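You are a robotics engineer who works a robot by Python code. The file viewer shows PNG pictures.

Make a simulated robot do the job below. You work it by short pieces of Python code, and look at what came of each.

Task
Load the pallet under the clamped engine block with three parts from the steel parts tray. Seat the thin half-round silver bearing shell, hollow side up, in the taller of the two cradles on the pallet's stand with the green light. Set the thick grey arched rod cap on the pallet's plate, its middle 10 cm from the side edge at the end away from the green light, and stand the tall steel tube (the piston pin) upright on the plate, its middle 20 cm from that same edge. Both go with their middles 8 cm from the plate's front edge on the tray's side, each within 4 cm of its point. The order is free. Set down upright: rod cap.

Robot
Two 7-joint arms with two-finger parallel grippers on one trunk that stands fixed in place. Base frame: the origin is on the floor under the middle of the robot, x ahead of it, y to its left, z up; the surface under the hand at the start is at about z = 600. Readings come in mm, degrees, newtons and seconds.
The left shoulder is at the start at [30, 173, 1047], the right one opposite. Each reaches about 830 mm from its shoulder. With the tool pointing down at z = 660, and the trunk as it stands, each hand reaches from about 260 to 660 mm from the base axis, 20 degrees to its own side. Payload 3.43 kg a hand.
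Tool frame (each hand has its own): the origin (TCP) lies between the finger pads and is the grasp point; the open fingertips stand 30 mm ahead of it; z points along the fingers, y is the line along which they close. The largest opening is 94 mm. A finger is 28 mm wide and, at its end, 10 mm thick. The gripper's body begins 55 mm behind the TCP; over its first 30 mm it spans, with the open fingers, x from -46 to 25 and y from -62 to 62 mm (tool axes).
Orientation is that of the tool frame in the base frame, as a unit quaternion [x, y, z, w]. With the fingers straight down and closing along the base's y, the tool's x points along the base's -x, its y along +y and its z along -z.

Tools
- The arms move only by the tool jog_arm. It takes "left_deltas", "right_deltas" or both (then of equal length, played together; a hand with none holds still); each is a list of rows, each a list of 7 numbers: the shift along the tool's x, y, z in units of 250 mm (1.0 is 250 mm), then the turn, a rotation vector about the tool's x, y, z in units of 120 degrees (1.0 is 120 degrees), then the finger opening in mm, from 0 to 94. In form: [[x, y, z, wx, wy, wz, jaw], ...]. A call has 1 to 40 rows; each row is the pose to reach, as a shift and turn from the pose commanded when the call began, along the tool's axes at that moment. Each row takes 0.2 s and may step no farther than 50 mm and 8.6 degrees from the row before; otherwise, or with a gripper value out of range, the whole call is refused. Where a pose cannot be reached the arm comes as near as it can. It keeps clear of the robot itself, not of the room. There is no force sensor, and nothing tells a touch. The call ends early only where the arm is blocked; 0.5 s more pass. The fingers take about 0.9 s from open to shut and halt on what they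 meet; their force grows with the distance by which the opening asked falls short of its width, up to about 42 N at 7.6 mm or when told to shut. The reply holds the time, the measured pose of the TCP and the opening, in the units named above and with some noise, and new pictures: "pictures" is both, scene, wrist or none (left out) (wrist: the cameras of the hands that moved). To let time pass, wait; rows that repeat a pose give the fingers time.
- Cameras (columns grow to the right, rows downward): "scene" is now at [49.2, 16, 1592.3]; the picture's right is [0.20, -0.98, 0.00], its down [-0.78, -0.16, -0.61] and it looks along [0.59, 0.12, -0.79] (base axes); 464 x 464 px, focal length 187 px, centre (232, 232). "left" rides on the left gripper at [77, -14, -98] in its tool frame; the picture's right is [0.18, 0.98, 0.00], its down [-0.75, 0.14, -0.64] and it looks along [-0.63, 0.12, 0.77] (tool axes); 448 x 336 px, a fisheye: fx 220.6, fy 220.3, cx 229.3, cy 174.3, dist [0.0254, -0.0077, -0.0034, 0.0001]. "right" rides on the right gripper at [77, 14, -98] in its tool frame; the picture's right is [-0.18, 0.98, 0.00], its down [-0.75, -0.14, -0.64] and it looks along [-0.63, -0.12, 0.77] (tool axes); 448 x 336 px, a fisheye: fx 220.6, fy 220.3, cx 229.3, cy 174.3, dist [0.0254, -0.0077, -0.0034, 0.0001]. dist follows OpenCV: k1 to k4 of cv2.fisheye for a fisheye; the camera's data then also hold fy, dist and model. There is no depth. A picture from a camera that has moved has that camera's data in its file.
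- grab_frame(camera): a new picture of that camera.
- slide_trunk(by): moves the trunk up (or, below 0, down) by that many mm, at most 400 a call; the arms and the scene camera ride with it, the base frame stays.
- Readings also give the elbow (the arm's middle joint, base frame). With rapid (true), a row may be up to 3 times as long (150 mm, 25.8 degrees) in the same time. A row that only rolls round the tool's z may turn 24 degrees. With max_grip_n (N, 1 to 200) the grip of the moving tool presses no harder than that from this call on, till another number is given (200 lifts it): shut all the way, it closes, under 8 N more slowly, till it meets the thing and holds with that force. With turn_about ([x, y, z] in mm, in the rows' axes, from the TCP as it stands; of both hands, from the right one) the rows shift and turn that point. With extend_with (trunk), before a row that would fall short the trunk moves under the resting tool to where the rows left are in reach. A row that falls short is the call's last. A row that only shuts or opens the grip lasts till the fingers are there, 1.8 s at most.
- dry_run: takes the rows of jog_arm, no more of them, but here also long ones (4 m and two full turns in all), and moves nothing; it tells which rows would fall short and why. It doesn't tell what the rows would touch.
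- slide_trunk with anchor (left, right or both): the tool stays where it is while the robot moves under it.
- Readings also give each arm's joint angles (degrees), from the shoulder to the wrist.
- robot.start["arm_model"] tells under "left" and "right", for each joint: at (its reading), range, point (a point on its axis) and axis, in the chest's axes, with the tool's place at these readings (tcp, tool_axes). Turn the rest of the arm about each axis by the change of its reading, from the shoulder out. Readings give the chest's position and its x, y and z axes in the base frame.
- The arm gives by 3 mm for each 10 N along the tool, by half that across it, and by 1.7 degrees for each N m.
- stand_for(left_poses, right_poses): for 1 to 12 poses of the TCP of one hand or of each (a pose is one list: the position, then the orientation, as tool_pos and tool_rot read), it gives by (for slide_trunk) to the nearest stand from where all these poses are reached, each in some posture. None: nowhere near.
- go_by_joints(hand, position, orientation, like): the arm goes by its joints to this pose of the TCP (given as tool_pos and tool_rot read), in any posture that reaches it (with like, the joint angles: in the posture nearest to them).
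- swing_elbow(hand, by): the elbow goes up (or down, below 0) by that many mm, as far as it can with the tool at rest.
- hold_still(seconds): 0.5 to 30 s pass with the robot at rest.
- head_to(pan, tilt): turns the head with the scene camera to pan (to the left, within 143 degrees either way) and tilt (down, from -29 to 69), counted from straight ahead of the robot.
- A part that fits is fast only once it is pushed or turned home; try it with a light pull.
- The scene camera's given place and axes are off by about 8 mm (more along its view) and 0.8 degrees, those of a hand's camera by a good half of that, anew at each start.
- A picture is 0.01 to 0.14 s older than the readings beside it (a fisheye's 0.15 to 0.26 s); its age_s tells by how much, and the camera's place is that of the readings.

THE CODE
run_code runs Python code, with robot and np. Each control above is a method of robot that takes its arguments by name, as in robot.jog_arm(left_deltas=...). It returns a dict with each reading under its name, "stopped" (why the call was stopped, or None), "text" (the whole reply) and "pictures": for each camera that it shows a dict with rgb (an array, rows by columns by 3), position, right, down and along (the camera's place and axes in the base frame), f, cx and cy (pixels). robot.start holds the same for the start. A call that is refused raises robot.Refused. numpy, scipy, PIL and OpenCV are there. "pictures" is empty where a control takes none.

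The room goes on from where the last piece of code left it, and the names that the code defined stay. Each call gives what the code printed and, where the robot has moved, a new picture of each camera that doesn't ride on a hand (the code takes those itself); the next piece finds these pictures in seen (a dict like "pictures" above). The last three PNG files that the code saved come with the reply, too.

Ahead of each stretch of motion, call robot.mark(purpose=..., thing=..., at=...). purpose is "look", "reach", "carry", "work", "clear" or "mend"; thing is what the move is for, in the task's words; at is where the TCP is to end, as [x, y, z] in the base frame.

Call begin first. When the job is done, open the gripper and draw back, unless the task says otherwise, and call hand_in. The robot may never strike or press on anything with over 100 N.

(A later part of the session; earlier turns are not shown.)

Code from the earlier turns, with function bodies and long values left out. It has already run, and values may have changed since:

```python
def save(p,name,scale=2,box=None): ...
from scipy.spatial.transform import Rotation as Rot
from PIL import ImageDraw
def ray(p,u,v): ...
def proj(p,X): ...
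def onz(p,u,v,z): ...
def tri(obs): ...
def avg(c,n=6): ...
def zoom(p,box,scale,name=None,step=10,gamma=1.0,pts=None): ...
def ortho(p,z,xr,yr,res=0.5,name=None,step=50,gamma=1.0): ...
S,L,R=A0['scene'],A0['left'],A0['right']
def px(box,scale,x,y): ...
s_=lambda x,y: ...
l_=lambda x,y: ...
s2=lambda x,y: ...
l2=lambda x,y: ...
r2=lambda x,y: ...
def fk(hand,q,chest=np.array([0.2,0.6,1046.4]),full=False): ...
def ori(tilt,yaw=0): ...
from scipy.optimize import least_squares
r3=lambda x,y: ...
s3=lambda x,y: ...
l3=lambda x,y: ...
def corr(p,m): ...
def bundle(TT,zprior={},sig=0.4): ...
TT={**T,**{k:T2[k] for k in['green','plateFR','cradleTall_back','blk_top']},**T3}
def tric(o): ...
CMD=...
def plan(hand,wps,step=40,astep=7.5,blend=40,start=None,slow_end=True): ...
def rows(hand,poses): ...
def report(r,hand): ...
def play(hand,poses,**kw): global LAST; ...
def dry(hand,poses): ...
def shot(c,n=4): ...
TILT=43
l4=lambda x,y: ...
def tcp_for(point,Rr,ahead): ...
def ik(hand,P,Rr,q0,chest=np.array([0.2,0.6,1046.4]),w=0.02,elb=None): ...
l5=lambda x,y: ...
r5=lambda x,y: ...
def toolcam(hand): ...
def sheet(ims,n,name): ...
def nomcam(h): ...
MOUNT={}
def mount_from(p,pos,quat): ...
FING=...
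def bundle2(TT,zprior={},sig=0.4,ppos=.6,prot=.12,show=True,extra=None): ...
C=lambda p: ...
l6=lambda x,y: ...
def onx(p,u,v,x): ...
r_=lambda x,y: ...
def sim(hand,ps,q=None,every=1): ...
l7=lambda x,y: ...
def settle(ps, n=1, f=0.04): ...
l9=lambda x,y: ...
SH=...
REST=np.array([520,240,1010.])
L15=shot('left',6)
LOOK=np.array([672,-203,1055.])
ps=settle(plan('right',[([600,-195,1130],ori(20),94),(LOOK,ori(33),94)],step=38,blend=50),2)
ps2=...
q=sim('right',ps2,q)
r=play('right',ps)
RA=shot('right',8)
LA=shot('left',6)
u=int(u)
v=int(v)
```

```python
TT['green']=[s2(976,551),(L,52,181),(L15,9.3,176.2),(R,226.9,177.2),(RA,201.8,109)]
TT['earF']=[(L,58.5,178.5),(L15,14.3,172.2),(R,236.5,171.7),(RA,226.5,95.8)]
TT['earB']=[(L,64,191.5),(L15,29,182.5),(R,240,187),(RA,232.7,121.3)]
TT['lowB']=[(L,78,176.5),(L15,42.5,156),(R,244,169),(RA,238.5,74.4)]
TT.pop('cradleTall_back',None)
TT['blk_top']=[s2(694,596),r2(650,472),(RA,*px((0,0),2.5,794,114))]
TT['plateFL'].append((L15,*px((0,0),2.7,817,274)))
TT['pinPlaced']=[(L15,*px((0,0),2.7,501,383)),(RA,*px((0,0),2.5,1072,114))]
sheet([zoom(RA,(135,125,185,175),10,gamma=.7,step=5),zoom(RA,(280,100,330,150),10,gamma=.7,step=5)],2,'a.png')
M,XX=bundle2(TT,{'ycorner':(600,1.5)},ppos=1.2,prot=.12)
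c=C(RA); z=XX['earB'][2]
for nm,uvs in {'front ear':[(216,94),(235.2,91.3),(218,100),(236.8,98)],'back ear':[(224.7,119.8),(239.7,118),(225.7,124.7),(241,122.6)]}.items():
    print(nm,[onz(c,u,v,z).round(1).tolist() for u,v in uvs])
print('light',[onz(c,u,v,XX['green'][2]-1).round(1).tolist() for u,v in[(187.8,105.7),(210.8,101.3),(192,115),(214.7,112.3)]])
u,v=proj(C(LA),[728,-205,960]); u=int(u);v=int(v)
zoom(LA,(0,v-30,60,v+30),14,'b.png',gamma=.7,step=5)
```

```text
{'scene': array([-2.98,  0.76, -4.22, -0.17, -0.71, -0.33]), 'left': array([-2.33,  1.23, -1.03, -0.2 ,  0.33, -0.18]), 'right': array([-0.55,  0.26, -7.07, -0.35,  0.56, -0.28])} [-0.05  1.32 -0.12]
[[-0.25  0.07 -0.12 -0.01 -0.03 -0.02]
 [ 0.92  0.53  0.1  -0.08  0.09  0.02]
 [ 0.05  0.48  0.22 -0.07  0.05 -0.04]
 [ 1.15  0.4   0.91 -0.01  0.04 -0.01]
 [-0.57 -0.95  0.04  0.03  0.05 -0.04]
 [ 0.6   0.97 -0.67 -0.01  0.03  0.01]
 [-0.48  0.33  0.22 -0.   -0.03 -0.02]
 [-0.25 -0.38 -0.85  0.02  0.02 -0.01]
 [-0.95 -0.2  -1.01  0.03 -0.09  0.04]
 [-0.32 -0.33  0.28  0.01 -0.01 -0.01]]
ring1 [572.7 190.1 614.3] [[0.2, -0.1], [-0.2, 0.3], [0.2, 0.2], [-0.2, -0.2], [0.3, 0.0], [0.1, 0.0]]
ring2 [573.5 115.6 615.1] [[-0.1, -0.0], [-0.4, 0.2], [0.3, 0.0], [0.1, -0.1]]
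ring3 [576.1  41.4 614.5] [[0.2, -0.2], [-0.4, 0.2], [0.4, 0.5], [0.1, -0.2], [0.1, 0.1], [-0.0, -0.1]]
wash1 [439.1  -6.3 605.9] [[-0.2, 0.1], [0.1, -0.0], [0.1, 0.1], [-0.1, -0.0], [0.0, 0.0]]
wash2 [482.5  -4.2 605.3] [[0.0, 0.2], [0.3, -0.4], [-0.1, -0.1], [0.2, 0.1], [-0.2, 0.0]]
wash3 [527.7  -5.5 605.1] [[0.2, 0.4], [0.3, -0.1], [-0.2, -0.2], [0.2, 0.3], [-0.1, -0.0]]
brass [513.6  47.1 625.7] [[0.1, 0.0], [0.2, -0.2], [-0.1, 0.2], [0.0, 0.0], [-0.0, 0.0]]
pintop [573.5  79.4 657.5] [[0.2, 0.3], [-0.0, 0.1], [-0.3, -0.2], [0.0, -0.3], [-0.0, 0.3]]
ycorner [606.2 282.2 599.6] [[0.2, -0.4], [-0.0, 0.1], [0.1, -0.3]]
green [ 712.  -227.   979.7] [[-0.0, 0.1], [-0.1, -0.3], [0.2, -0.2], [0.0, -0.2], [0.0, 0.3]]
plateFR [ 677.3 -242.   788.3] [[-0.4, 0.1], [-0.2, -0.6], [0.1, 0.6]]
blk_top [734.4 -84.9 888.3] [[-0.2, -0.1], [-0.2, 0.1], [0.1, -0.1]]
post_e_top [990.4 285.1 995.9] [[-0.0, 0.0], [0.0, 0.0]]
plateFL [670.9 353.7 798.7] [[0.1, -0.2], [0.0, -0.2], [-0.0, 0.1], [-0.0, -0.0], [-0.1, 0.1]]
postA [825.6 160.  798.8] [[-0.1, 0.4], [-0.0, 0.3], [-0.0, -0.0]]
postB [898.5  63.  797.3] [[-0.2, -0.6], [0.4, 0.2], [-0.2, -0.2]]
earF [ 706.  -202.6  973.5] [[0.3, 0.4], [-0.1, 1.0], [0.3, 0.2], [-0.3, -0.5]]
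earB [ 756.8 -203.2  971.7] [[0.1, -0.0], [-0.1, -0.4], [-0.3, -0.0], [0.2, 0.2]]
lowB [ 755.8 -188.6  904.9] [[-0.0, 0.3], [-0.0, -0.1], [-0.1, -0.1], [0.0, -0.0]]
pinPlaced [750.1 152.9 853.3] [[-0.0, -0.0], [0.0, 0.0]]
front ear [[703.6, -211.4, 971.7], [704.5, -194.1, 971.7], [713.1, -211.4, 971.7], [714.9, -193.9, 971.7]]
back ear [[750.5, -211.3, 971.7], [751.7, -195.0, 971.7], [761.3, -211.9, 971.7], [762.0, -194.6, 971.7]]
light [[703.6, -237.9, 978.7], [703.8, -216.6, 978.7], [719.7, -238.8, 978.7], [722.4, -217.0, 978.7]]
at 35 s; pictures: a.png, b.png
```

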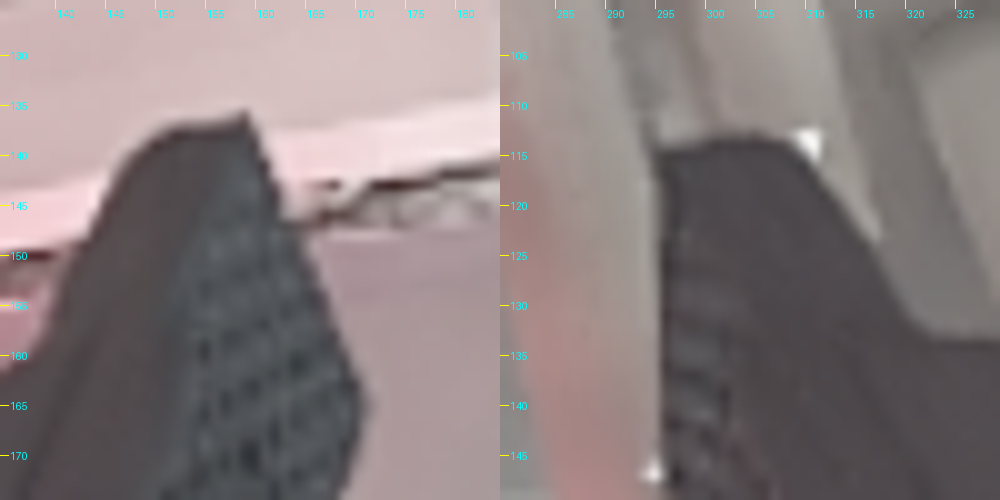

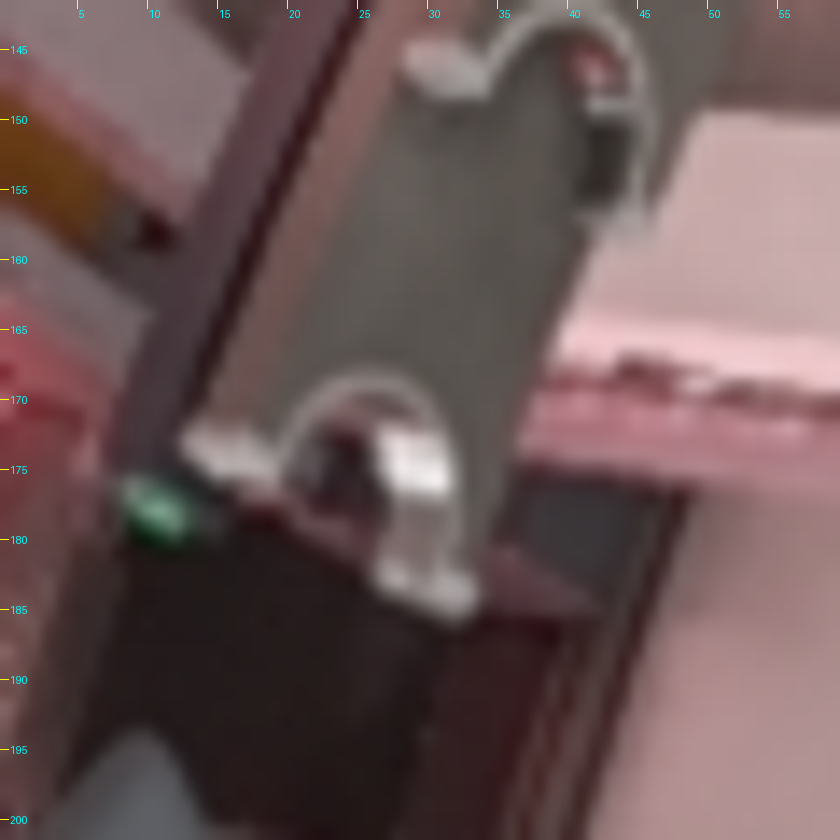

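```python
FING+=[('right',94.1,-1,159.2,135.7),('right',94.1,1,295.2,114.2)]
for k,o in SH.items(): TT['sh'+k]=list(o)
M,XX=bundle2(TT,{'ycorner':(600,1.5)},ppos=1.2,prot=.12,show=False)
for k in['shn+','shn-','shf+','shf-','earF','earB','green','wash2','brass']: print(k,XX[k].round(1))
O=np.mean([XX['sh'+k] for k in SH],0); print('shell centre',O)
D_END,N_EA=19.5,3.0
def tcp_shell(O,Rr): return O+Rr.apply([-(N_EA+14),0,D_END-30])
Rs=ori(TILT,90); Gs=tcp_shell(O,Rs); print(Gs,'lowest corner',Gs+Rs.apply([14,0,30]))
ps=settle(plan('right',[([560,-130,1010],ori(22,25),80),([503,60,810],ori(30,85),45),(Gs+[0,-14,45],Rs,36)],step=36,blend=50),2)
q=sim('right',ps); dry('right',ps+[[Gs,Rs,36]])
```

```text
{'scene': array([-2.92,  0.79, -4.54, -0.16, -0.7 , -0.32]), 'left': array([-2.32,  1.14, -0.83, -0.21,  0.33, -0.18]), 'right': array([-0.85,  0.4 , -7.48, -0.36,  0.55, -0.29])} [-0.07  1.28 -0.02]
[[-0.25  0.07 -0.13 -0.01 -0.03 -0.02]
 [ 0.91  0.57 -0.05 -0.08  0.08  0.01]
 [ 0.13  0.4   0.25 -0.06  0.05 -0.02]
 [ 1.14  0.1   1.09 -0.03  0.03 -0.03]
 [-0.86 -0.75 -0.46  0.02  0.08 -0.03]
 [ 0.57  1.04  0.01  0.01  0.01  0.03]
 [-0.5   0.34  0.17 -0.   -0.04 -0.02]
 [-0.19 -0.38 -0.77  0.02  0.02 -0.  ]
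 [-1.01 -0.21 -1.14  0.03 -0.1   0.04]
 [-0.29 -0.35  0.24  0.01 -0.01 -0.01]]
shn+ [511.7 112.3 620.3]
shn- [495.8 113.8 620. ]
shf+ [512.1 147.6 619.6]
shf- [496.6 147.9 619.8]
earF [ 706.2 -202.9  973.3]
earB [ 757.  -203.5  971.6]
green [ 712.3 -227.4  979.5]
wash2 [482.3  -4.4 605.5]
brass [513.3  46.8 625.9]
shell centre [504.04936319 130.39256335 619.9503209 ]
[504.04936319 135.6645935  639.22350689] lowest corner [504.04936319 145.88559248 607.7349188 ]
0 [ 663. -197. 1051.] [ -2.  39.   4.  68. -30.  45.  12.] maxstep 2.0 e 0.0 elb [ 260. -242. 1265.]
1 [ 644. -185. 1044.] [ -1.  37.   5.  73. -29.  44.   9.] maxstep 5.0 e 0.0 elb [ 250. -247. 1273.]
2 [ 617. -167. 1033.] [ -1.  34.   7.  80. -29.  43.   5.] maxstep 7.0 e 0.0 elb [ 239. -252. 1282.]
3 [ 590. -149. 1022.] [  0.  32.   9.  85. -28.  43.   1.] maxstep 6.0 e 0.0 elb [ 230. -255. 1288.]
4 [ 568. -129. 1006.] [  1.  31.  12.  90. -27.  42.  -3.] maxstep 5.0 e 0.0 elb [ 227. -258. 1290.]
5 [ 554. -107.  986.] [  2.  32.  14.  94. -27.  39.  -8.] maxstep 5.0 e 0.0 elb [ 231. -260. 1286.]
6 [547. -85. 963.] [  4.  34.  17.  97. -28.  36. -13.] maxstep 5.0 e 0.0 elb [ 241. -261. 1277.]
7 [540. -63. 939.] [  5.  38.  19.  98. -28.  33. -18.] maxstep 5.0 e 0.0 elb [ 253. -262. 1264.]
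8 [533. -41. 916.] [  7.  41.  22.  99. -30.  31. -23.] maxstep 5.0 e 0.0 elb [ 267. -262. 1249.]
9 [527. -19. 893.] [  8.  45.  24.  98. -31.  29. -28.] maxstep 5.0 e 0.0 elb [ 282. -260. 1231.]
10 [520.   4. 869.] [  8.  50.  26.  97. -33.  28. -34.] maxstep 5.0 e 0.0 elb [ 297. -257. 1210.]
11 [513.  26. 846.] [  9.  55.  28.  96. -34.  29. -39.] maxstep 5.0 e 0.0 elb [ 312. -251. 1187.]
12 [508.  47. 821.] [  9.  61.  30.  93. -36.  29. -44.] maxstep 6.0 e 0.0 elb [ 326. -244. 1160.]
13 [504.  67. 793.] [ 10.  67.  31.  90. -37.  28. -49.] maxstep 6.0 e 0.0 elb [ 337. -238. 1129.]
14 [503.  83. 763.] [ 11.  73.  32.  87. -38.  27. -53.] maxstep 6.0 e 0.0 elb [ 345. -234. 1095.]
15 [504.  98. 733.] [ 13.  80.  34.  82. -38.  26. -58.] maxstep 7.0 e 0.0 elb [ 349. -231. 1057.]
16 [504. 110. 709.] [ 14.  85.  36.  78. -39.  26. -62.] maxstep 6.0 e 0.0 elb [ 349. -226. 1024.]
17 [504. 118. 692.] [ 15.  90.  38.  74. -39.  27. -66.] maxstep 4.0 e 0.0 elb [ 348. -222. 1001.]
18 [504. 121. 685.] [ 15.  91.  39.  73. -39.  27. -67.] maxstep 2.0 e 0.0 elb [ 347. -220.  992.]
19 [504. 122. 684.] [ 15.  92.  39.  73. -39.  27. -68.] maxstep 0.0 e 0.0 elb [ 346. -219.  991.]
20 [504. 122. 684.] [ 15.  92.  39.  73. -39.  27. -68.] maxstep 0.0 e 0.0 elb [ 346. -219.  991.]
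22 rows: every row is in reach
at 35 s; pictures: scene
```

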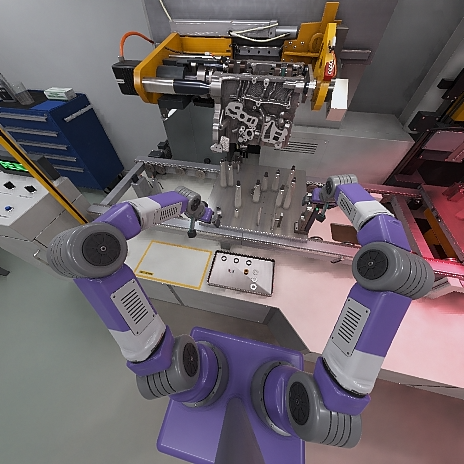

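```python
Rs=ori(TILT,89); Gs=tcp_shell(O,Rs)
ps=settle(plan('right',[([560,-130,1010],ori(22,25),80),([503,60,810],ori(30,85),45),(Gs+[0,-10,42],Rs,34)],step=34,blend=50),2)
robot.mark(purpose='reach',thing='bearing shell',at=Gs.tolist())
r=play('right',ps)
RB=shot('right',6)
print(mount_from(RB,r['right_tool_pos'],r['right_tool_rot'])['position'])
zoom(RB,(0,0,448,336),2.5,'a.png',step=20,gamma=.9)
zoom(C(RB),(170,30,290,150),8,'b.png',gamma=.9,step=5,pts=[XX['sh'+k] for k in SH])
```

```text
right t 39.5 stopped None pos [503.2 125.5 681.5] err [-0.9 -0.2  0.3] rot err [-0.1   0.28  0.07] gap 33.9 
  q [14.2, 92.0, 37.9, 72.0, -37.4, 26.2, -67.7] elbow [346.0, -215.8, 989.2] chest [-0.0, 0.0, 1047.3]
[ 78.19895323  13.86823252 -98.21856159]
at 40 s; pictures: scene, a.png, b.png
```

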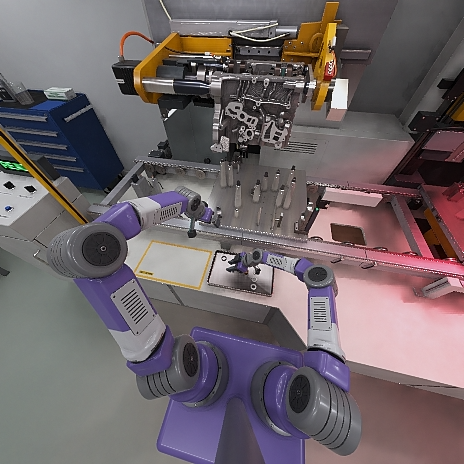

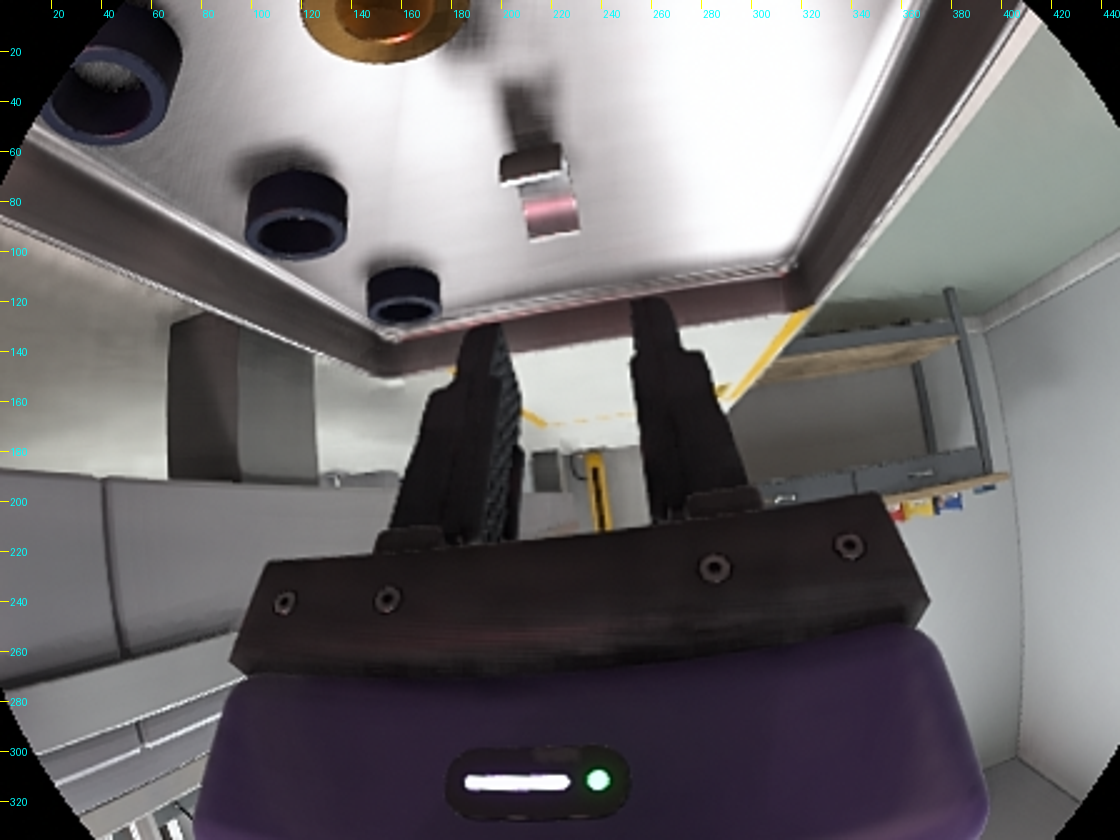

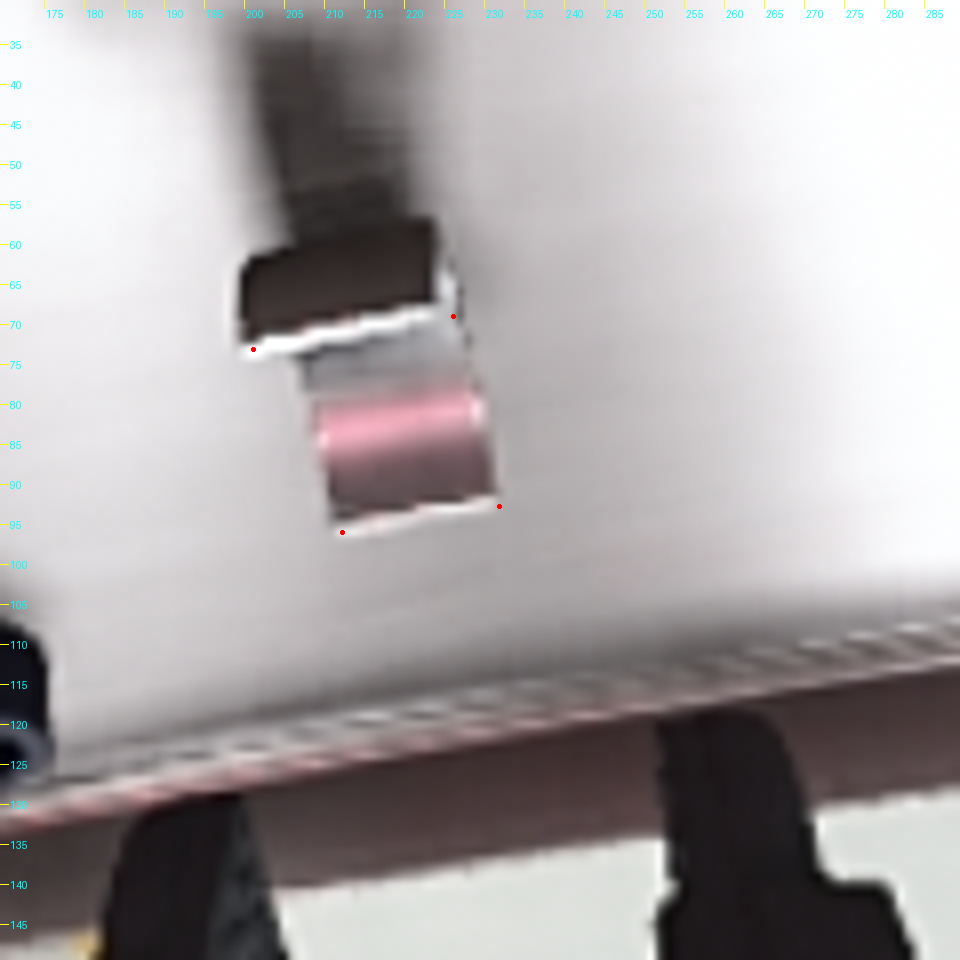

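```python
TT['shn+'].append((RB,199.6,73.4)); TT['shn-'].append((RB,224.4,68.5)); TT['shf+'].append((RB,211.3,96)); TT['shf-'].append((RB,231.7,91.8))
TT['ring2'].append((RB,*px((0,0),2.5,296,233))); TT['ring1'].append((RB,*px((0,0),2.5,404,309))); TT['ring3'].append((RB,*px((0,0),2.5,105,97)))
FING+=[('right',33.9,-1,199.7,128.4),('right',33.9,1,251.6,119.4)]
M,XX=bundle2(TT,{'ycorner':(600,1.5)},ppos=1.2,prot=.12,show=False)
for k in['shn+','shn-','shf+','shf-','earF','earB','green','ring1','ring2']: print(k,XX[k].round(1),[np.round(proj(C(p),XX[k])-[u,v],1).tolist() for p,u,v in TT[k]])
def world2tool(p,X):
    c=C(p); cm=corr(MOUNT[p['cam']],M[p['cam']])
    B=np.stack([c['right'],c['down'],c['along']],1); Bm=np.stack([cm['right'],cm['down'],cm['along']],1)
    return (np.asarray(X)-c['position'])@B@Bm.T+cm['position']
O=np.mean([XX['sh'+k] for k in SH],0)
Ot=world2tool(RB,O); want=np.array([N_EA+14,0,30-D_END])
print('O',O,'in tool',Ot,'shift needed (base)',Rs.apply(Ot-want),'planned',Gs-CMD['right'][0])
Gs=CMD['right'][0]+Rs.apply(Ot-want); print(Gs)
```

```text
{'scene': array([-2.92,  0.84, -4.01, -0.12, -0.7 , -0.28]), 'left': array([-2.28,  0.76, -0.05, -0.32,  0.31, -0.18]), 'right': array([-1.08,  0.27, -6.73, -0.39,  0.57, -0.19])} [-0.23  1.07  0.05]
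[[-0.25  0.08 -0.11 -0.01 -0.03 -0.02]
 [ 0.96  0.45 -0.2  -0.06  0.08  0.02]
 [ 0.11  0.44  0.24 -0.07  0.05 -0.05]
 [ 1.31  0.04  1.38 -0.04  0.03 -0.04]
 [-0.78 -0.6  -0.34  0.02  0.08 -0.02]
 [ 0.26  1.06 -0.24 -0.02  0.01 -0.01]
 [ 0.18 -0.12  0.3  -0.    0.01  0.05]
 [-0.45  0.25  0.13 -0.   -0.04  0.  ]
 [-0.23 -0.45 -0.77  0.02  0.02 -0.02]
 [-1.21 -0.17 -1.17  0.03 -0.11  0.05]
 [-0.4  -0.27  0.38  0.   -0.02 -0.01]]
shn+ [512.4 112.2 620.5] [[0.0, 0.4], [0.1, 0.1], [-0.1, -0.5], [-0.0, -0.2]]
shn- [496.7 113.7 619.9] [[0.0, 0.1], [-0.3, -0.1], [-0.1, -0.2], [0.1, 0.1]]
shf+ [512.5 147.1 619.9] [[0.0, -0.1], [0.3, 0.1], [-0.1, 0.2], [-0.1, -0.0]]
shf- [496.7 146.9 620.2] [[0.0, -0.4], [0.4, 0.1], [-0.2, -0.4], [-0.3, 0.5]]
earF [ 706.8 -203.1  973. ] [[0.2, 0.4], [-0.1, 1.0], [0.3, 0.2], [-0.3, -0.5]]
earB [ 757.7 -203.6  971.4] [[0.1, 0.0], [-0.1, -0.4], [-0.3, -0.0], [0.2, 0.2]]
green [ 712.9 -227.5  979.2] [[-0.0, 0.1], [-0.1, -0.3], [0.1, -0.2], [0.0, -0.2], [0.1, 0.3]]
ring1 [573.9 190.  614.6] [[0.2, -0.1], [-0.3, 0.3], [0.2, 0.2], [-0.1, 0.2], [-0.1, -0.0], [0.1, 0.0], [0.2, -0.2]]
ring2 [575.6 116.  614.8] [[-0.1, -0.1], [-0.3, 0.4], [0.4, 0.3], [-0.3, -0.0], [0.3, -0.1]]
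O [504.59249999 129.96253757 620.12726165] in tool [37.50310084 -1.45974605 47.51410656] shift needed (base) [  1.63838543  10.2215043  -41.05348499] planned [  0.  10. -42.]
[505.77975823 135.88529484 640.1700219 ]
at 40 s; pictures: none, as the robot has not moved
```

```python
Gs=Gs+[-0.3,0,-0.3]
robot.mark(purpose='reach',thing='bearing shell',at=Gs.tolist())
r=play('right',settle(plan('right',[(Gs+[0,0,18],Rs,34),(Gs,Rs,34)],step=15,blend=10),2))
RC=shot('right',6)
print(world2tool(RC,O),want)
zoom(C(RC),(170,80,290,190),9,'b.png',gamma=.8,step=5,pts=[XX['sh'+k] for k in SH])
```

```text
right t 41.2 stopped None pos [504.9 136.5 640.2] err [-0.6  0.6  0.3] rot err [-0.1   0.28  0.07] gap 33.9 
  q [13.5, 99.5, 38.8, 63.6, -37.7, 27.3, -71.9] elbow [339.0, -193.2, 957.4] chest [-0.0, 0.0, 1047.3]
[17.83275785 -0.21041859  9.58642573] [17.   0.  10.5]
at 41 s; pictures: scene, b.png
```

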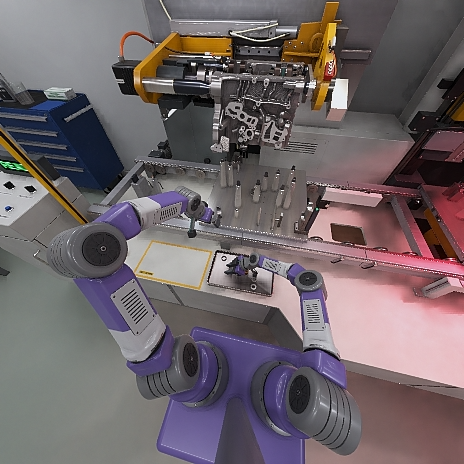

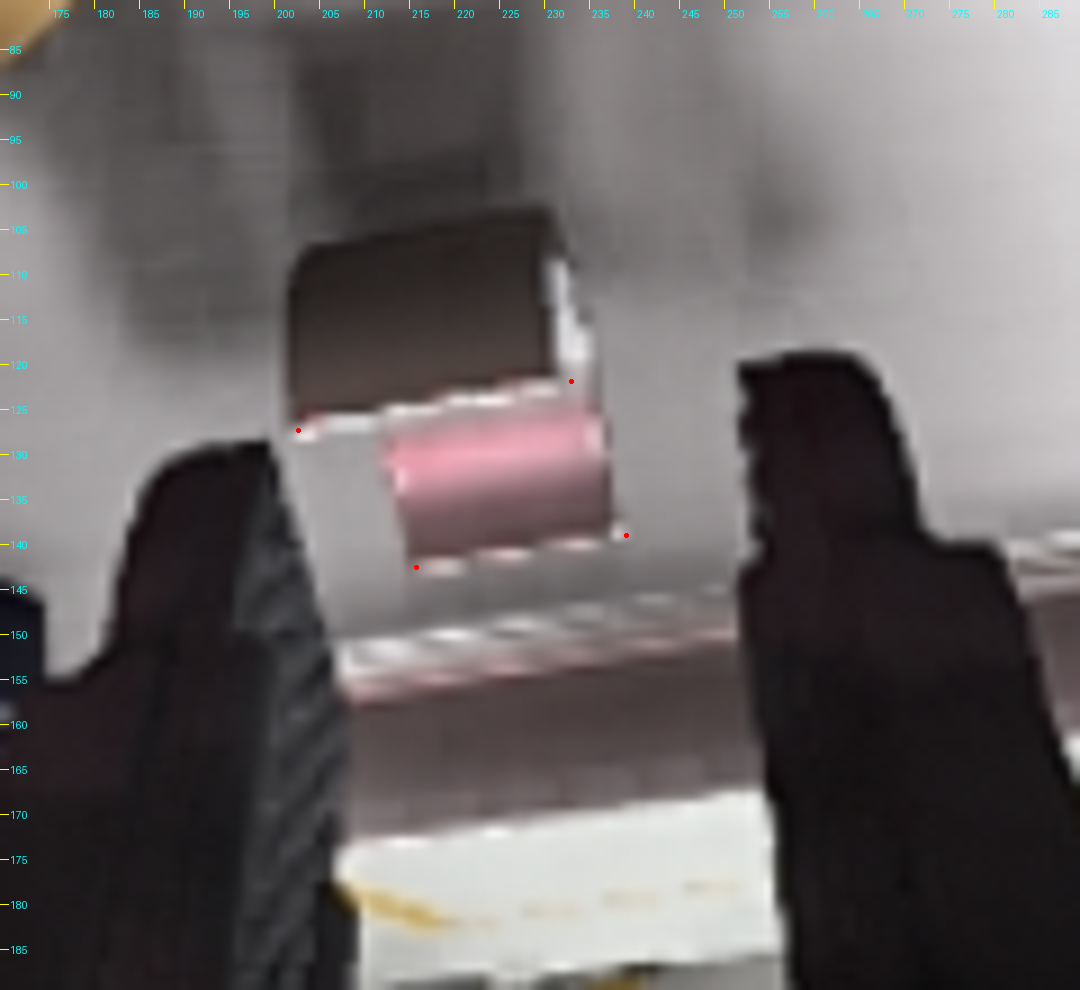

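```python
robot.mark(purpose='reach',thing='bearing shell',at=Gs.tolist())
r=play('right',[[Gs,Rs,0]],max_grip_n=15)
RD=shot('right',6)
zoom(C(RD),(170,80,290,190),9,'b.png',gamma=.8,step=5,pts=[XX['sh'+k] for k in SH])
```

```text
right t 43.3 stopped None pos [504.8 136.5 640. ] err [-0.7  0.6  0.1] rot err [-0.1   0.28  0.07] gap 15.4 
  q [13.4, 99.5, 38.8, 63.6, -37.7, 27.3, -71.9] elbow [339.0, -193.2, 957.4] chest [-0.0, 0.0, 1047.3]
at 43 s; pictures: scene, b.png
```

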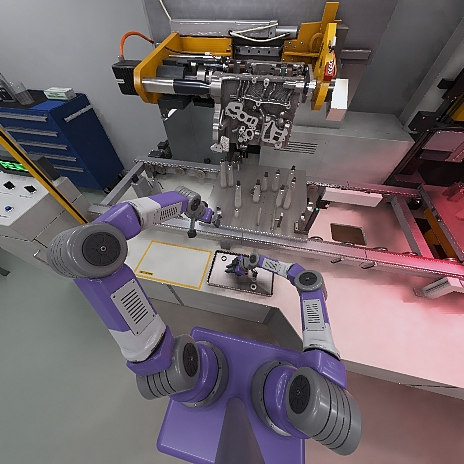

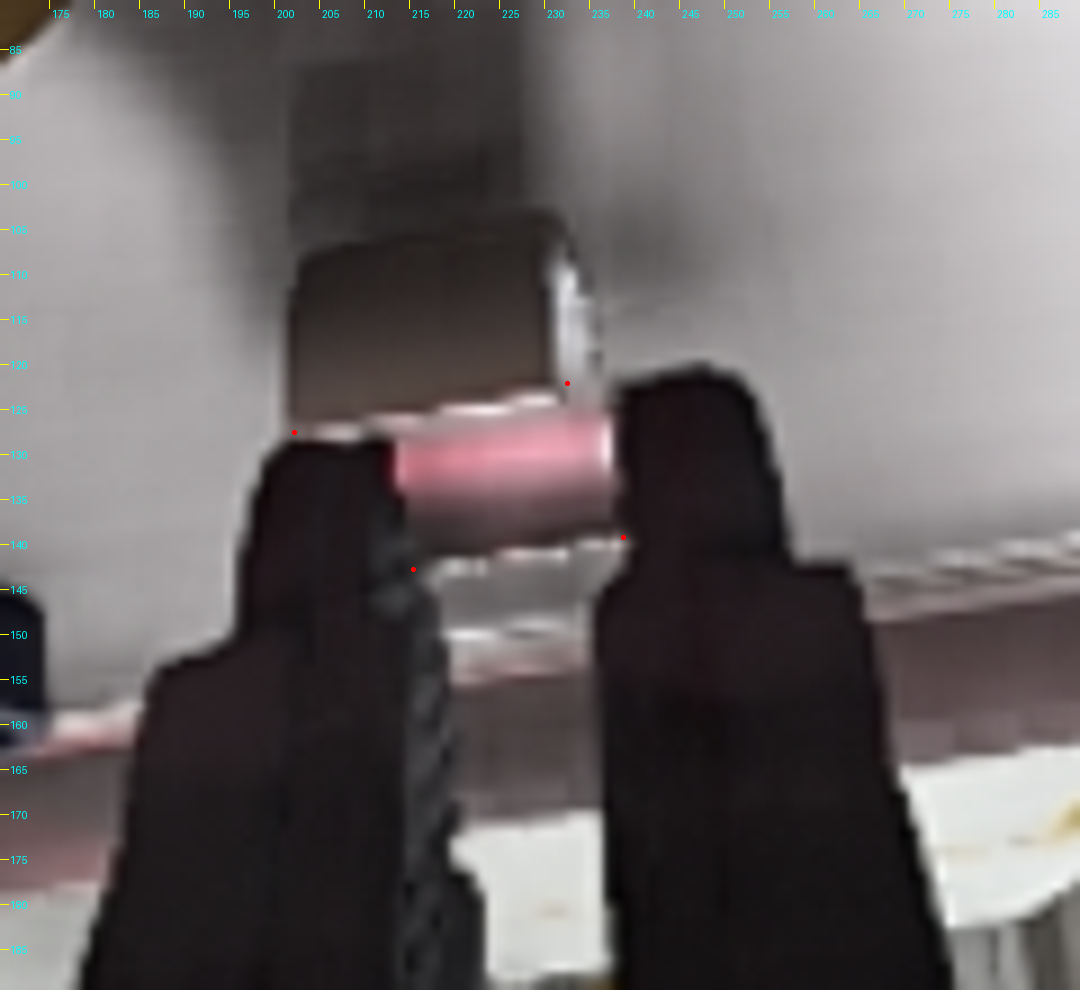

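```python
Ot=world2tool(RD,O); print(Ot)
Rc=ori(TILT,0)
SEAT=np.array([733,-203.3,971.8])
Hc=SEAT+[0,0,32]-Rc.apply(Ot); print(Hc)
robot.mark(purpose='carry',thing='bearing shell',at=(SEAT+[0,0,9]-Rc.apply(Ot)).tolist())
r=play('right',plan('right',[(Gs+[0,-3,40],Rs,0)],step=18))
RE=shot('right',4)
sheet([zoom(RD,(180,90,275,170),6,gamma=.8,step=5),zoom(RE,(180,90,275,170),6,gamma=.8,step=5)],2,'b.png')
ps=settle(plan('right',[([503,70,810],ori(32,85),0),([565,-130,1020],ori(28,25),0),([665,-203,1060],ori(40,0),0),(Hc+[-6,0,18],Rc,0),(Hc,Rc,0)],step=32,astep=6.5,blend=50),2)
q=sim('right',ps); dry('right',ps+[[Hc+[0,0,-32],Rc,0]])
```

```text
[17.81188051 -0.43169354  9.43251549]
[ 739.59382465 -202.86830646 1022.84617842]
right t 44.6 stopped None pos [505.5 131.6 680.6] err [ 0.  -1.3  0.7] rot err [-0.03  0.21  0.04] gap 15.4 
  q [13.1, 92.6, 37.8, 70.8, -36.9, 26.2, -67.6] elbow [350.3, -205.9, 991.7] chest [-0.0, 0.0, 1047.3]
0 [505. 128. 690.] [ 13.  90.  37.  73. -37.  25. -66.] maxstep 3.0 e 0.0 elb [ 349. -211. 1003.]
1 [505. 118. 710.] [ 12.  85.  35.  78. -37.  25. -62.] maxstep 5.0 e 0.0 elb [ 351. -217. 1029.]
2 [504. 105. 739.] [ 11.  79.  33.  82. -36.  25. -58.] maxstep 6.0 e 0.0 elb [ 350. -223. 1065.]
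3 [504.  91. 767.] [ 10.  73.  32.  86. -35.  26. -54.] maxstep 6.0 e 0.0 elb [ 346. -228. 1098.]
4 [505.  75. 795.] [  9.  67.  31.  90. -34.  27. -51.] maxstep 6.0 e 0.0 elb [ 338. -235. 1129.]
5 [508.  57. 821.] [  9.  61.  30.  93. -33.  27. -47.] maxstep 5.0 e 0.0 elb [ 327. -242. 1157.]
6 [513.  37. 845.] [  9.  56.  28.  96. -32.  26. -42.] maxstep 5.0 e 0.0 elb [ 314. -251. 1182.]
7 [520.  16. 867.] [  9.  51.  27.  98. -30.  25. -37.] maxstep 5.0 e 0.0 elb [ 300. -257. 1205.]
8 [527.  -6. 890.] [  8.  46.  25.  99. -28.  25. -33.] maxstep 5.0 e 0.0 elb [ 285. -262. 1226.]
9 [533. -27. 912.] [  8.  42.  23. 100. -27.  25. -28.] maxstep 5.0 e 0.0 elb [ 270. -265. 1245.]
10 [540. -49. 935.] [  7.  38.  20. 100. -26.  27. -23.] maxstep 5.0 e 0.0 elb [ 255. -266. 1261.]
11 [546. -70. 957.] [  5.  34.  18. 100. -25.  28. -19.] maxstep 5.0 e 0.0 elb [ 241. -266. 1275.]
12 [553. -92. 980.] [  4.  31.  15.  99. -25.  31. -14.] maxstep 5.0 e 0.0 elb [ 228. -265. 1287.]
13 [ 562. -113. 1001.] [  2.  29.  13.  96. -25.  33.  -8.] maxstep 5.0 e 0.0 elb [ 218. -263. 1295.]
14 [ 576. -133. 1019.] [  1.  28.  10.  94. -26.  34.  -3.] maxstep 5.0 e 0.0 elb [ 215. -261. 1298.]
15 [ 595. -151. 1031.] [ -1.  29.   7.  90. -27.  34.   1.] maxstep 5.0 e 0.0 elb [ 217. -258. 1298.]
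16 [ 617. -168. 1041.] [ -2.  30.   4.  86. -29.  33.   6.] maxstep 5.0 e 0.0 elb [ 223. -254. 1294.]
17 [ 641. -185. 1050.] [ -4.  32.   1.  82. -30.  32.  11.] maxstep 5.0 e 0.0 elb [ 232. -248. 1289.]
18 [ 670. -198. 1054.] [ -4.  36.  -2.  75. -30.  32.  15.] maxstep 7.0 e 0.0 elb [ 249. -240. 1277.]
19 [ 701. -203. 1050.] [ -4.  42.  -2.  66. -30.  33.  15.] maxstep 9.0 e 0.0 elb [ 271. -234. 1255.]
20 [ 724. -203. 1042.] [ -2.  47.  -0.  59. -29.  34.  13.] maxstep 8.0 e 0.0 elb [ 290. -229. 1232.]
21 [ 737. -203. 1030.] [ -2.  50.   0.  55. -29.  34.  12.] maxstep 4.0 e 0.0 elb [ 301. -226. 1217.]
22 [ 739. -203. 1024.] [ -2.  51.   0.  54. -29.  34.  12.] maxstep 1.0 e 0.0 elb [ 303. -226. 1213.]
23 [ 740. -203. 1023.] [ -2.  51.   0.  54. -29.  33.  12.] maxstep 0.0 e 0.0 elb [ 304. -226. 1213.]
24 [ 740. -203. 1023.] [ -2.  51.   0.  54. -29.  33.  12.] maxstep 0.0 e 0.0 elb [ 304. -226. 1213.]
26 rows: every row is in reach
at 45 s; pictures: scene, b.png
```

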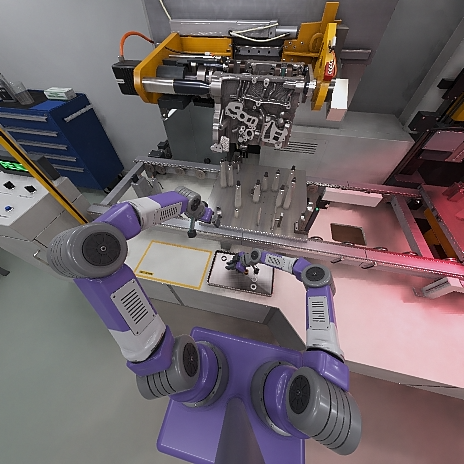

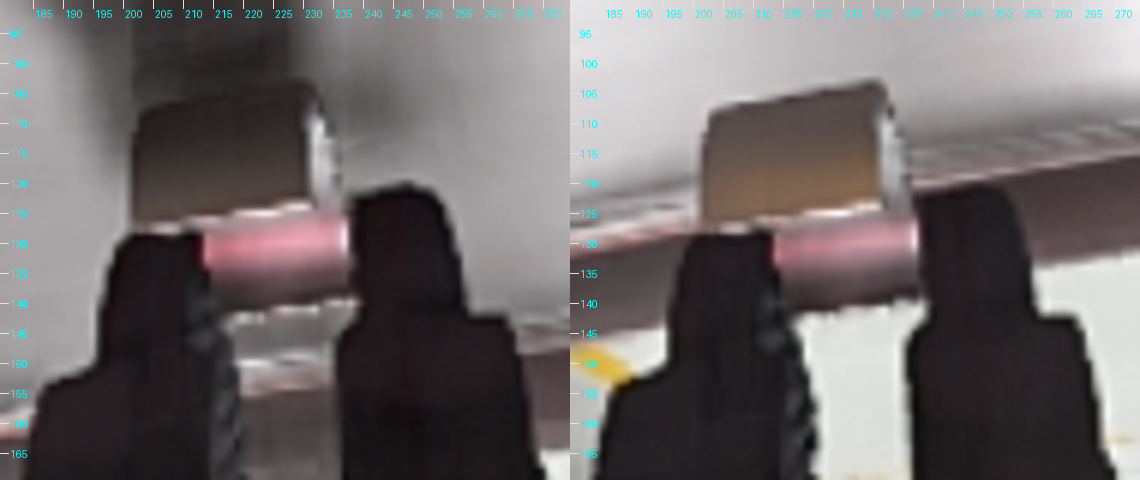

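```python
robot.mark(purpose='carry',thing='bearing shell',at=(SEAT+[0,0,9]-Rc.apply(Ot)).tolist())
r=play('right',ps)
RF=shot('right',8); LF=shot('left',8)
print(mount_from(RF,r['right_tool_pos'],r['right_tool_rot'])['position'])
zoom(C(RF),(160,40,280,160),9,'a.png',gamma=.85,step=5,pts=[XX['earF'],XX['earB'],XX['green']])
u,v=proj(C(LF),[728,-205,980]); v=int(v)
zoom(LF,(0,v-30,60,v+30),14,'b.png',gamma=.7,step=5)
```

```text
right t 49.7 stopped None pos [ 738.6 -203.2 1022.6] err [-1.  -0.3 -0.2] rot err [-0.26  0.18  0.02] gap 15.4 
  q [-1.4, 51.3, 0.5, 54.5, -30.3, 33.6, 12.8] elbow [304.3, -230.3, 1214.7] chest [0.8, 0.5, 1046.9]
[ 76.6555309   14.76597089 -96.46831441]
at 50 s; pictures: scene, a.png, b.png
```

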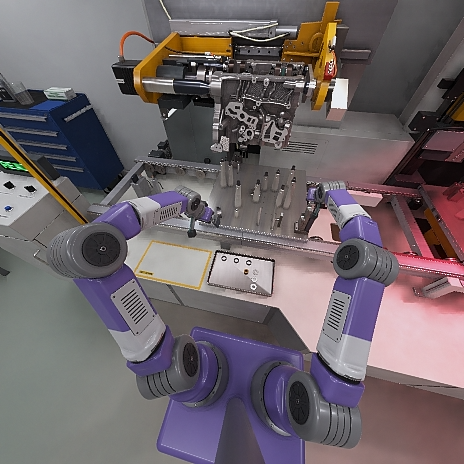

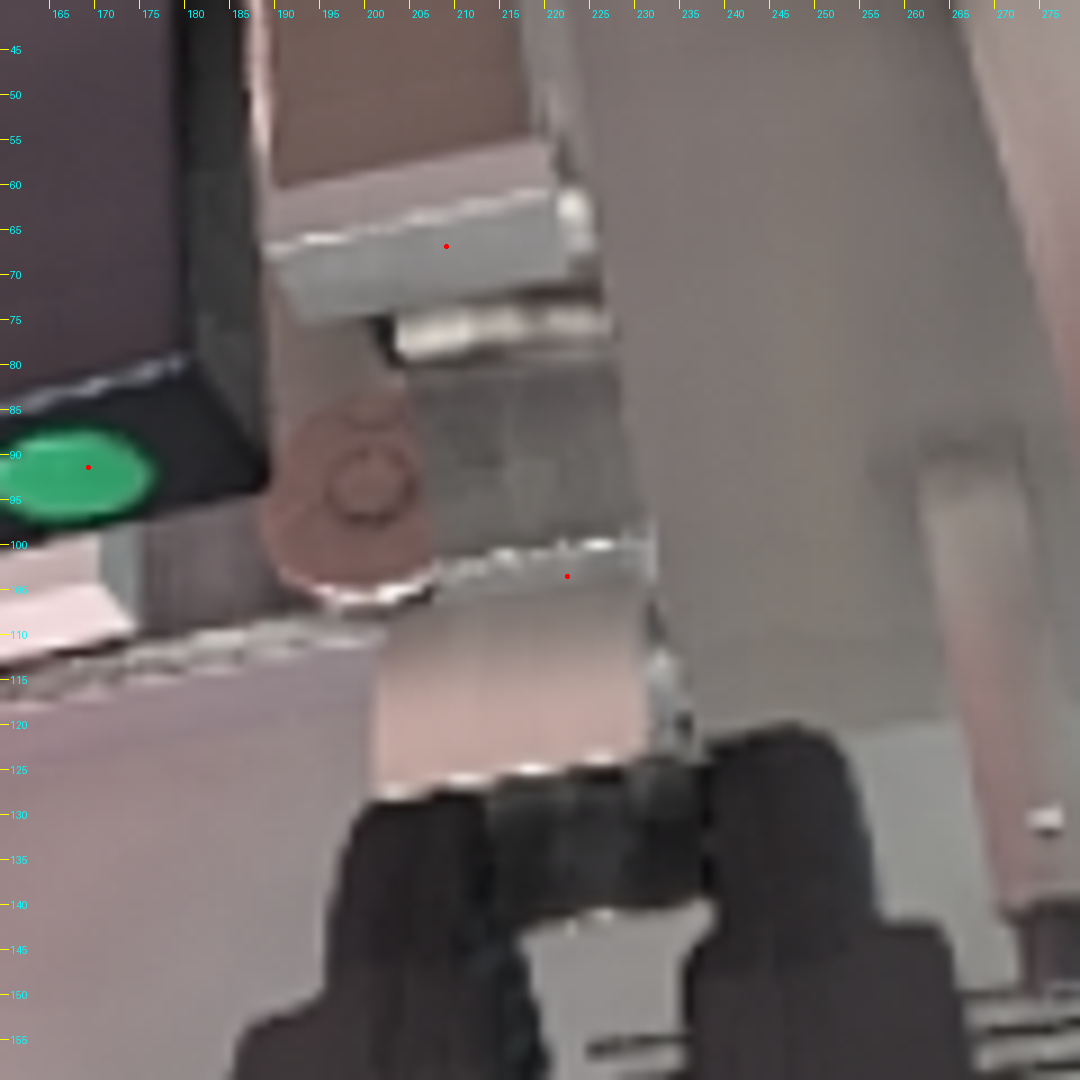

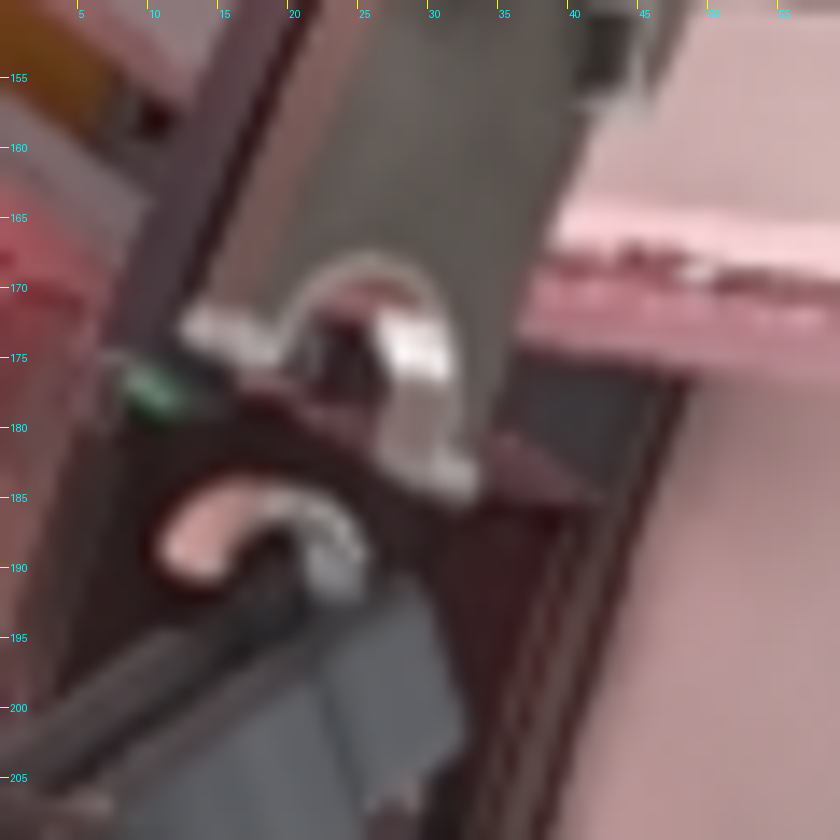

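```python
TT['FE1']=[(RA,216,94),(RF,188.8,67.6)]; TT['FE2']=[(RA,234.3,91.4),(RF,221.3,60.8)]
TT['FE3']=[(RA,218,100),(RF,193,75.8)]; TT['FE4']=[(RA,236,97.7),(RF,223.5,70.2)]
TT['BE1']=[(RA,224.7,119.8),(RF,207.8,103.4)]; TT['BE2']=[(RA,239.7,118),(RF,232,99.5)]
TT['green'].append((RF,166.8,92.4))
def extra(X):
    zs=np.array([X[k][2] for k in['FE1','FE2','FE3','FE4','BE1','BE2','earF','earB']])
    return np.r_[(zs-zs.mean())/.3,(X['earF'][:2]-np.mean([X[k][:2] for k in['FE1','FE2','FE3','FE4']],0))/.4]
M,XX=bundle2(TT,{'ycorner':(600,1.5)},ppos=1.2,prot=.12,show=False,extra=extra)
for k in['FE1','FE2','FE3','FE4','BE1','BE2','earF','earB','green']: print(k,XX[k].round(1),[np.round(proj(C(p),XX[k])-[u,v],1).tolist() for p,u,v in TT[k]])
N=np.mean([XX[k] for k in['FE3','FE4','BE1','BE2']],0); print('notch centre',N)
# shell in the tool frame from its picture in the hand
cm=corr(MOUNT['right'],M['right'])
def shell_pts(o,roll=0,yaw=0,Rr=17.6,w=8.0):
    B=Rc.inv()*Rot.from_euler('zy',[yaw,roll],degrees=True)
    return np.array([o+B.apply([sx*Rr,sy*w,0]) for sx,sy in[(-1,-1),(-1,1),(1,-1),(1,1)]])
obs=np.array([[201.3,128],[231.3,123.2],[215.6,142.8],[238.7,139.3]])
O2=np.mean([XX['sh'+k] for k in SH],0); Ot0=world2tool(RB,O2); print('prior',Ot)
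o=least_squares(lambda x:np.r_[((proj(cm,shell_pts(x[:3],x[3],x[4],17.4,x[5]))-obs)/.4).ravel(),(x[:3]-Ot)/1.0,x[3]/1.5,x[4]/2,(x[5]-8)/.2],np.r_[Ot,0,0,8])
print(o.x.round(2),o.fun.round(1)); Ot2=o.x[:3]
Nt=world2tool(RF,N); print('notch - shell, base axes',Rc.apply(Nt-Ot2).round(2))
Ow=N-Rc.apply(Nt-Ot2)
arc=lambda c,rr,dy:[c+[rr*np.cos(t),dy,-rr*np.sin(t)] for t in np.linspace(0,np.pi,9)]
zoom(C(LF),(0,155,45,205),20,'b.png',gamma=.7,step=5,pts=arc(N,18.5,8.3)+arc(Ow,17.5,8)+[XX['green']])
```

```text
{'scene': array([-3.04,  0.94, -4.26, -0.11, -0.68, -0.26]), 'left': array([-2.19,  0.66, -0.19, -0.34,  0.28, -0.18]), 'right': array([-1.05,  0.14, -6.91, -0.41,  0.56, -0.18])} [-0.14  1.1   0.08]
[[-0.26  0.08 -0.12 -0.01 -0.03 -0.01]
 [ 1.    0.4  -0.26 -0.06  0.08  0.03]
 [-0.05  0.42  0.13 -0.06  0.04 -0.05]
 [ 1.22  0.    1.36 -0.04  0.03 -0.04]
 [-0.89 -0.6  -0.32  0.02  0.08 -0.02]
 [ 0.13  1.06 -0.25 -0.01  0.01 -0.01]
 [ 0.18 -0.09  0.3   0.    0.01  0.05]
 [-0.5   0.26  0.15 -0.01 -0.04 -0.01]
 [-0.56 -0.23 -1.18  0.01  0.02 -0.03]
 [ 0.81 -0.53  0.26  0.    0.01  0.02]
 [-1.32 -0.13 -1.18  0.03 -0.11  0.05]
 [-0.44 -0.23  0.44  0.   -0.02 -0.01]]
FE1 [ 703.2 -212.   972.7] [[0.0, 0.5], [-0.0, -0.3]]
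FE2 [ 703.3 -195.2  972.7] [[0.3, -0.1], [-0.2, 0.0]]
FE3 [ 711.8 -212.1  972.7] [[-0.2, -0.0], [0.1, -0.1]]
FE4 [ 712.4 -195.3  972.7] [[-0.2, -0.5], [0.1, 0.2]]
BE1 [ 749.5 -212.1  972.7] [[-0.2, 0.1], [0.1, -0.1]]
BE2 [ 750.3 -195.3  972.6] [[0.4, -0.2], [-0.2, 0.2]]
earF [ 707.5 -203.6  972.6] [[0.4, 0.5], [0.3, 0.9], [0.2, 0.3], [-0.4, -0.3]]
earB [ 756.3 -203.7  972.5] [[-0.1, -0.0], [-0.5, -0.2], [-0.3, -0.1], [0.3, 0.4]]
green [ 712.6 -227.9  979.2] [[0.0, 0.1], [-0.1, -0.3], [0.1, -0.3], [-0.0, -0.2], [-0.0, 0.1], [0.1, 0.1]]
notch centre [ 731.0178591  -203.7057586   972.69522942]
prior [17.81188051 -0.43169354  9.43251549]
[17.7  -0.77  9.46  0.99  1.6   7.92] [ 0.3  0.6  0.  -0.7 -0.4  0.5  0.1 -0.2 -0.1 -0.3  0.   0.7  0.8 -0.4]
notch - shell, base axes [ -2.88  -0.87 -29.4 ]
at 50 s; pictures: b.png
```

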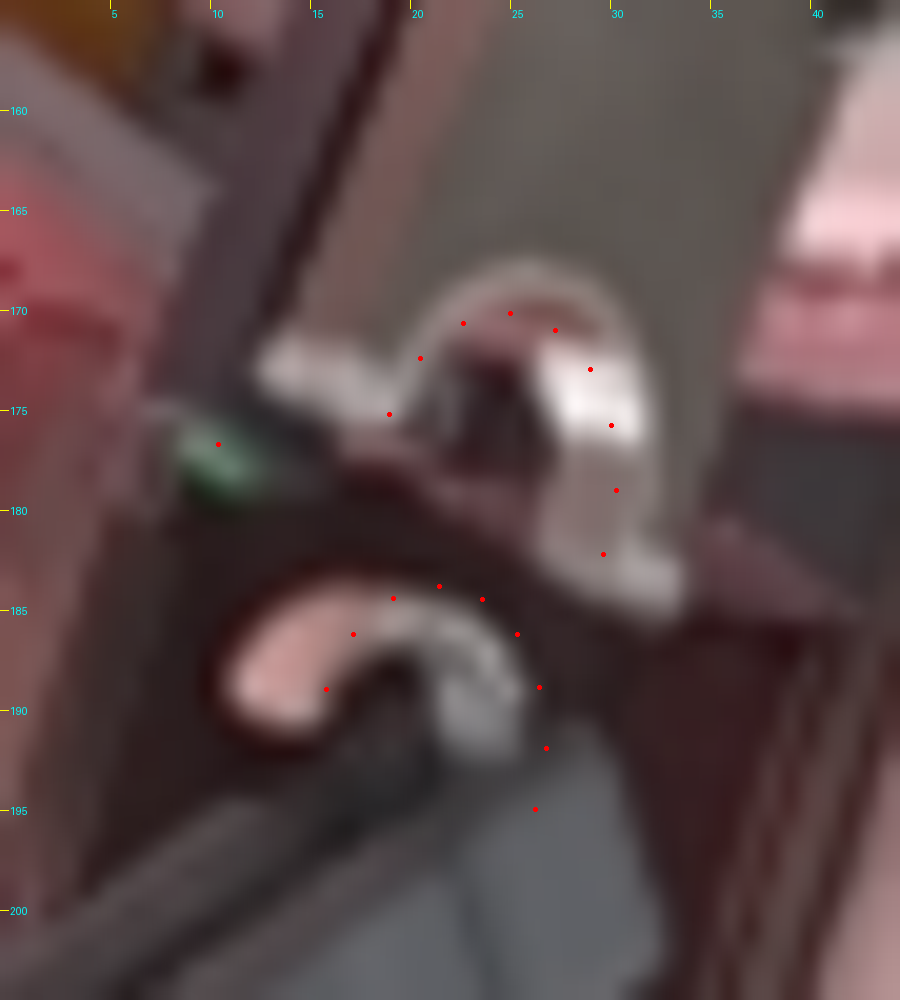

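```python
def overlay(p,box,scale,lines,gamma=.7):
    im=zoom(p,box,scale,gamma=gamma,step=5); d=ImageDraw.Draw(im)
    for pts,col,off in lines:
        uv=proj(p,np.array(pts))+off; d.line([((u-box[0]+.5)*scale,(v-box[1]+.5)*scale) for u,v in uv],fill=col,width=1)
    return im
def arc(c,rr,dy,n=25): return [c+[rr*np.cos(t),dy,-rr*np.sin(t)] for t in np.linspace(0,np.pi,n)]
def cradle_lines(N,off=(0,0),col=(255,255,0),rr=18.9):
    Ls=[arc(N,rr,8.4),arc(N,rr,-8.4)]
    for s in(-1,1): Ls.append([N+[s*a,b,0] for a,b in[(rr,-8.4),(rr+9,-8.4),(rr+9,8.4),(rr,8.4),(rr,-8.4)]])
    Ls.append([N+[-rr-9,8.4,0],N+[-rr-9,8.4,-60]]); Ls.append([N+[-rr-9,-8.4,0],N+[-rr-9,-8.4,-60]]); Ls.append([N+[rr+9,8.4,0],N+[rr+9,8.4,-60]])
    return [(l,col,np.array(off)) for l in Ls]
def shell_lines(Ow,off=(0,0),col=(0,255,255)):
    Ls=[arc(Ow,17.6,8),arc(Ow,17.6,-8)]+[[Ow+[s*17.6,-8,0],Ow+[s*17.6,8,0]] for s in(-1,1)]
    return [(l,col,np.array(off)) for l in Ls]
def finger_lines(Ow,Ot,gap,off=(0,0),col=(255,0,255)):
    w=lambda p:Ow+Rc.apply(np.array(p)-Ot)
    Ls=[[w([14,y,-10]),w([14,y,30]),w([-14,y,30]),w([-14,y,-10])] for y in(gap/2+1,gap/2+10)]
    return [(l,col,np.array(off)) for l in Ls]
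cF=C(LF)
print([ (proj(cF,N+e)-proj(cF,N)).round(3) for e in np.eye(3)])
box=(3,160,40,200)
a=overlay(cF,box,16,cradle_lines(N)+shell_lines(Ow)+finger_lines(Ow,Ot2,15.4)); b=zoom(cF,box,16,gamma=.7,step=5)
sheet([a,b],2,'a.png')
LF2=shot('left',20)
sheet([overlay(C(LF2),box,16,cradle_lines(N,(0.8,0.2))+shell_lines(Ow,(-0.3,0.5)),gamma=.5),zoom(LF2,box,16,gamma=.5,step=5)],2,'b.png')
```

```text
[array([0.288, 0.188]), array([0.242, 0.043]), array([-0.15 ,  0.422])]
at 50 s; pictures: a.png, b.png
```

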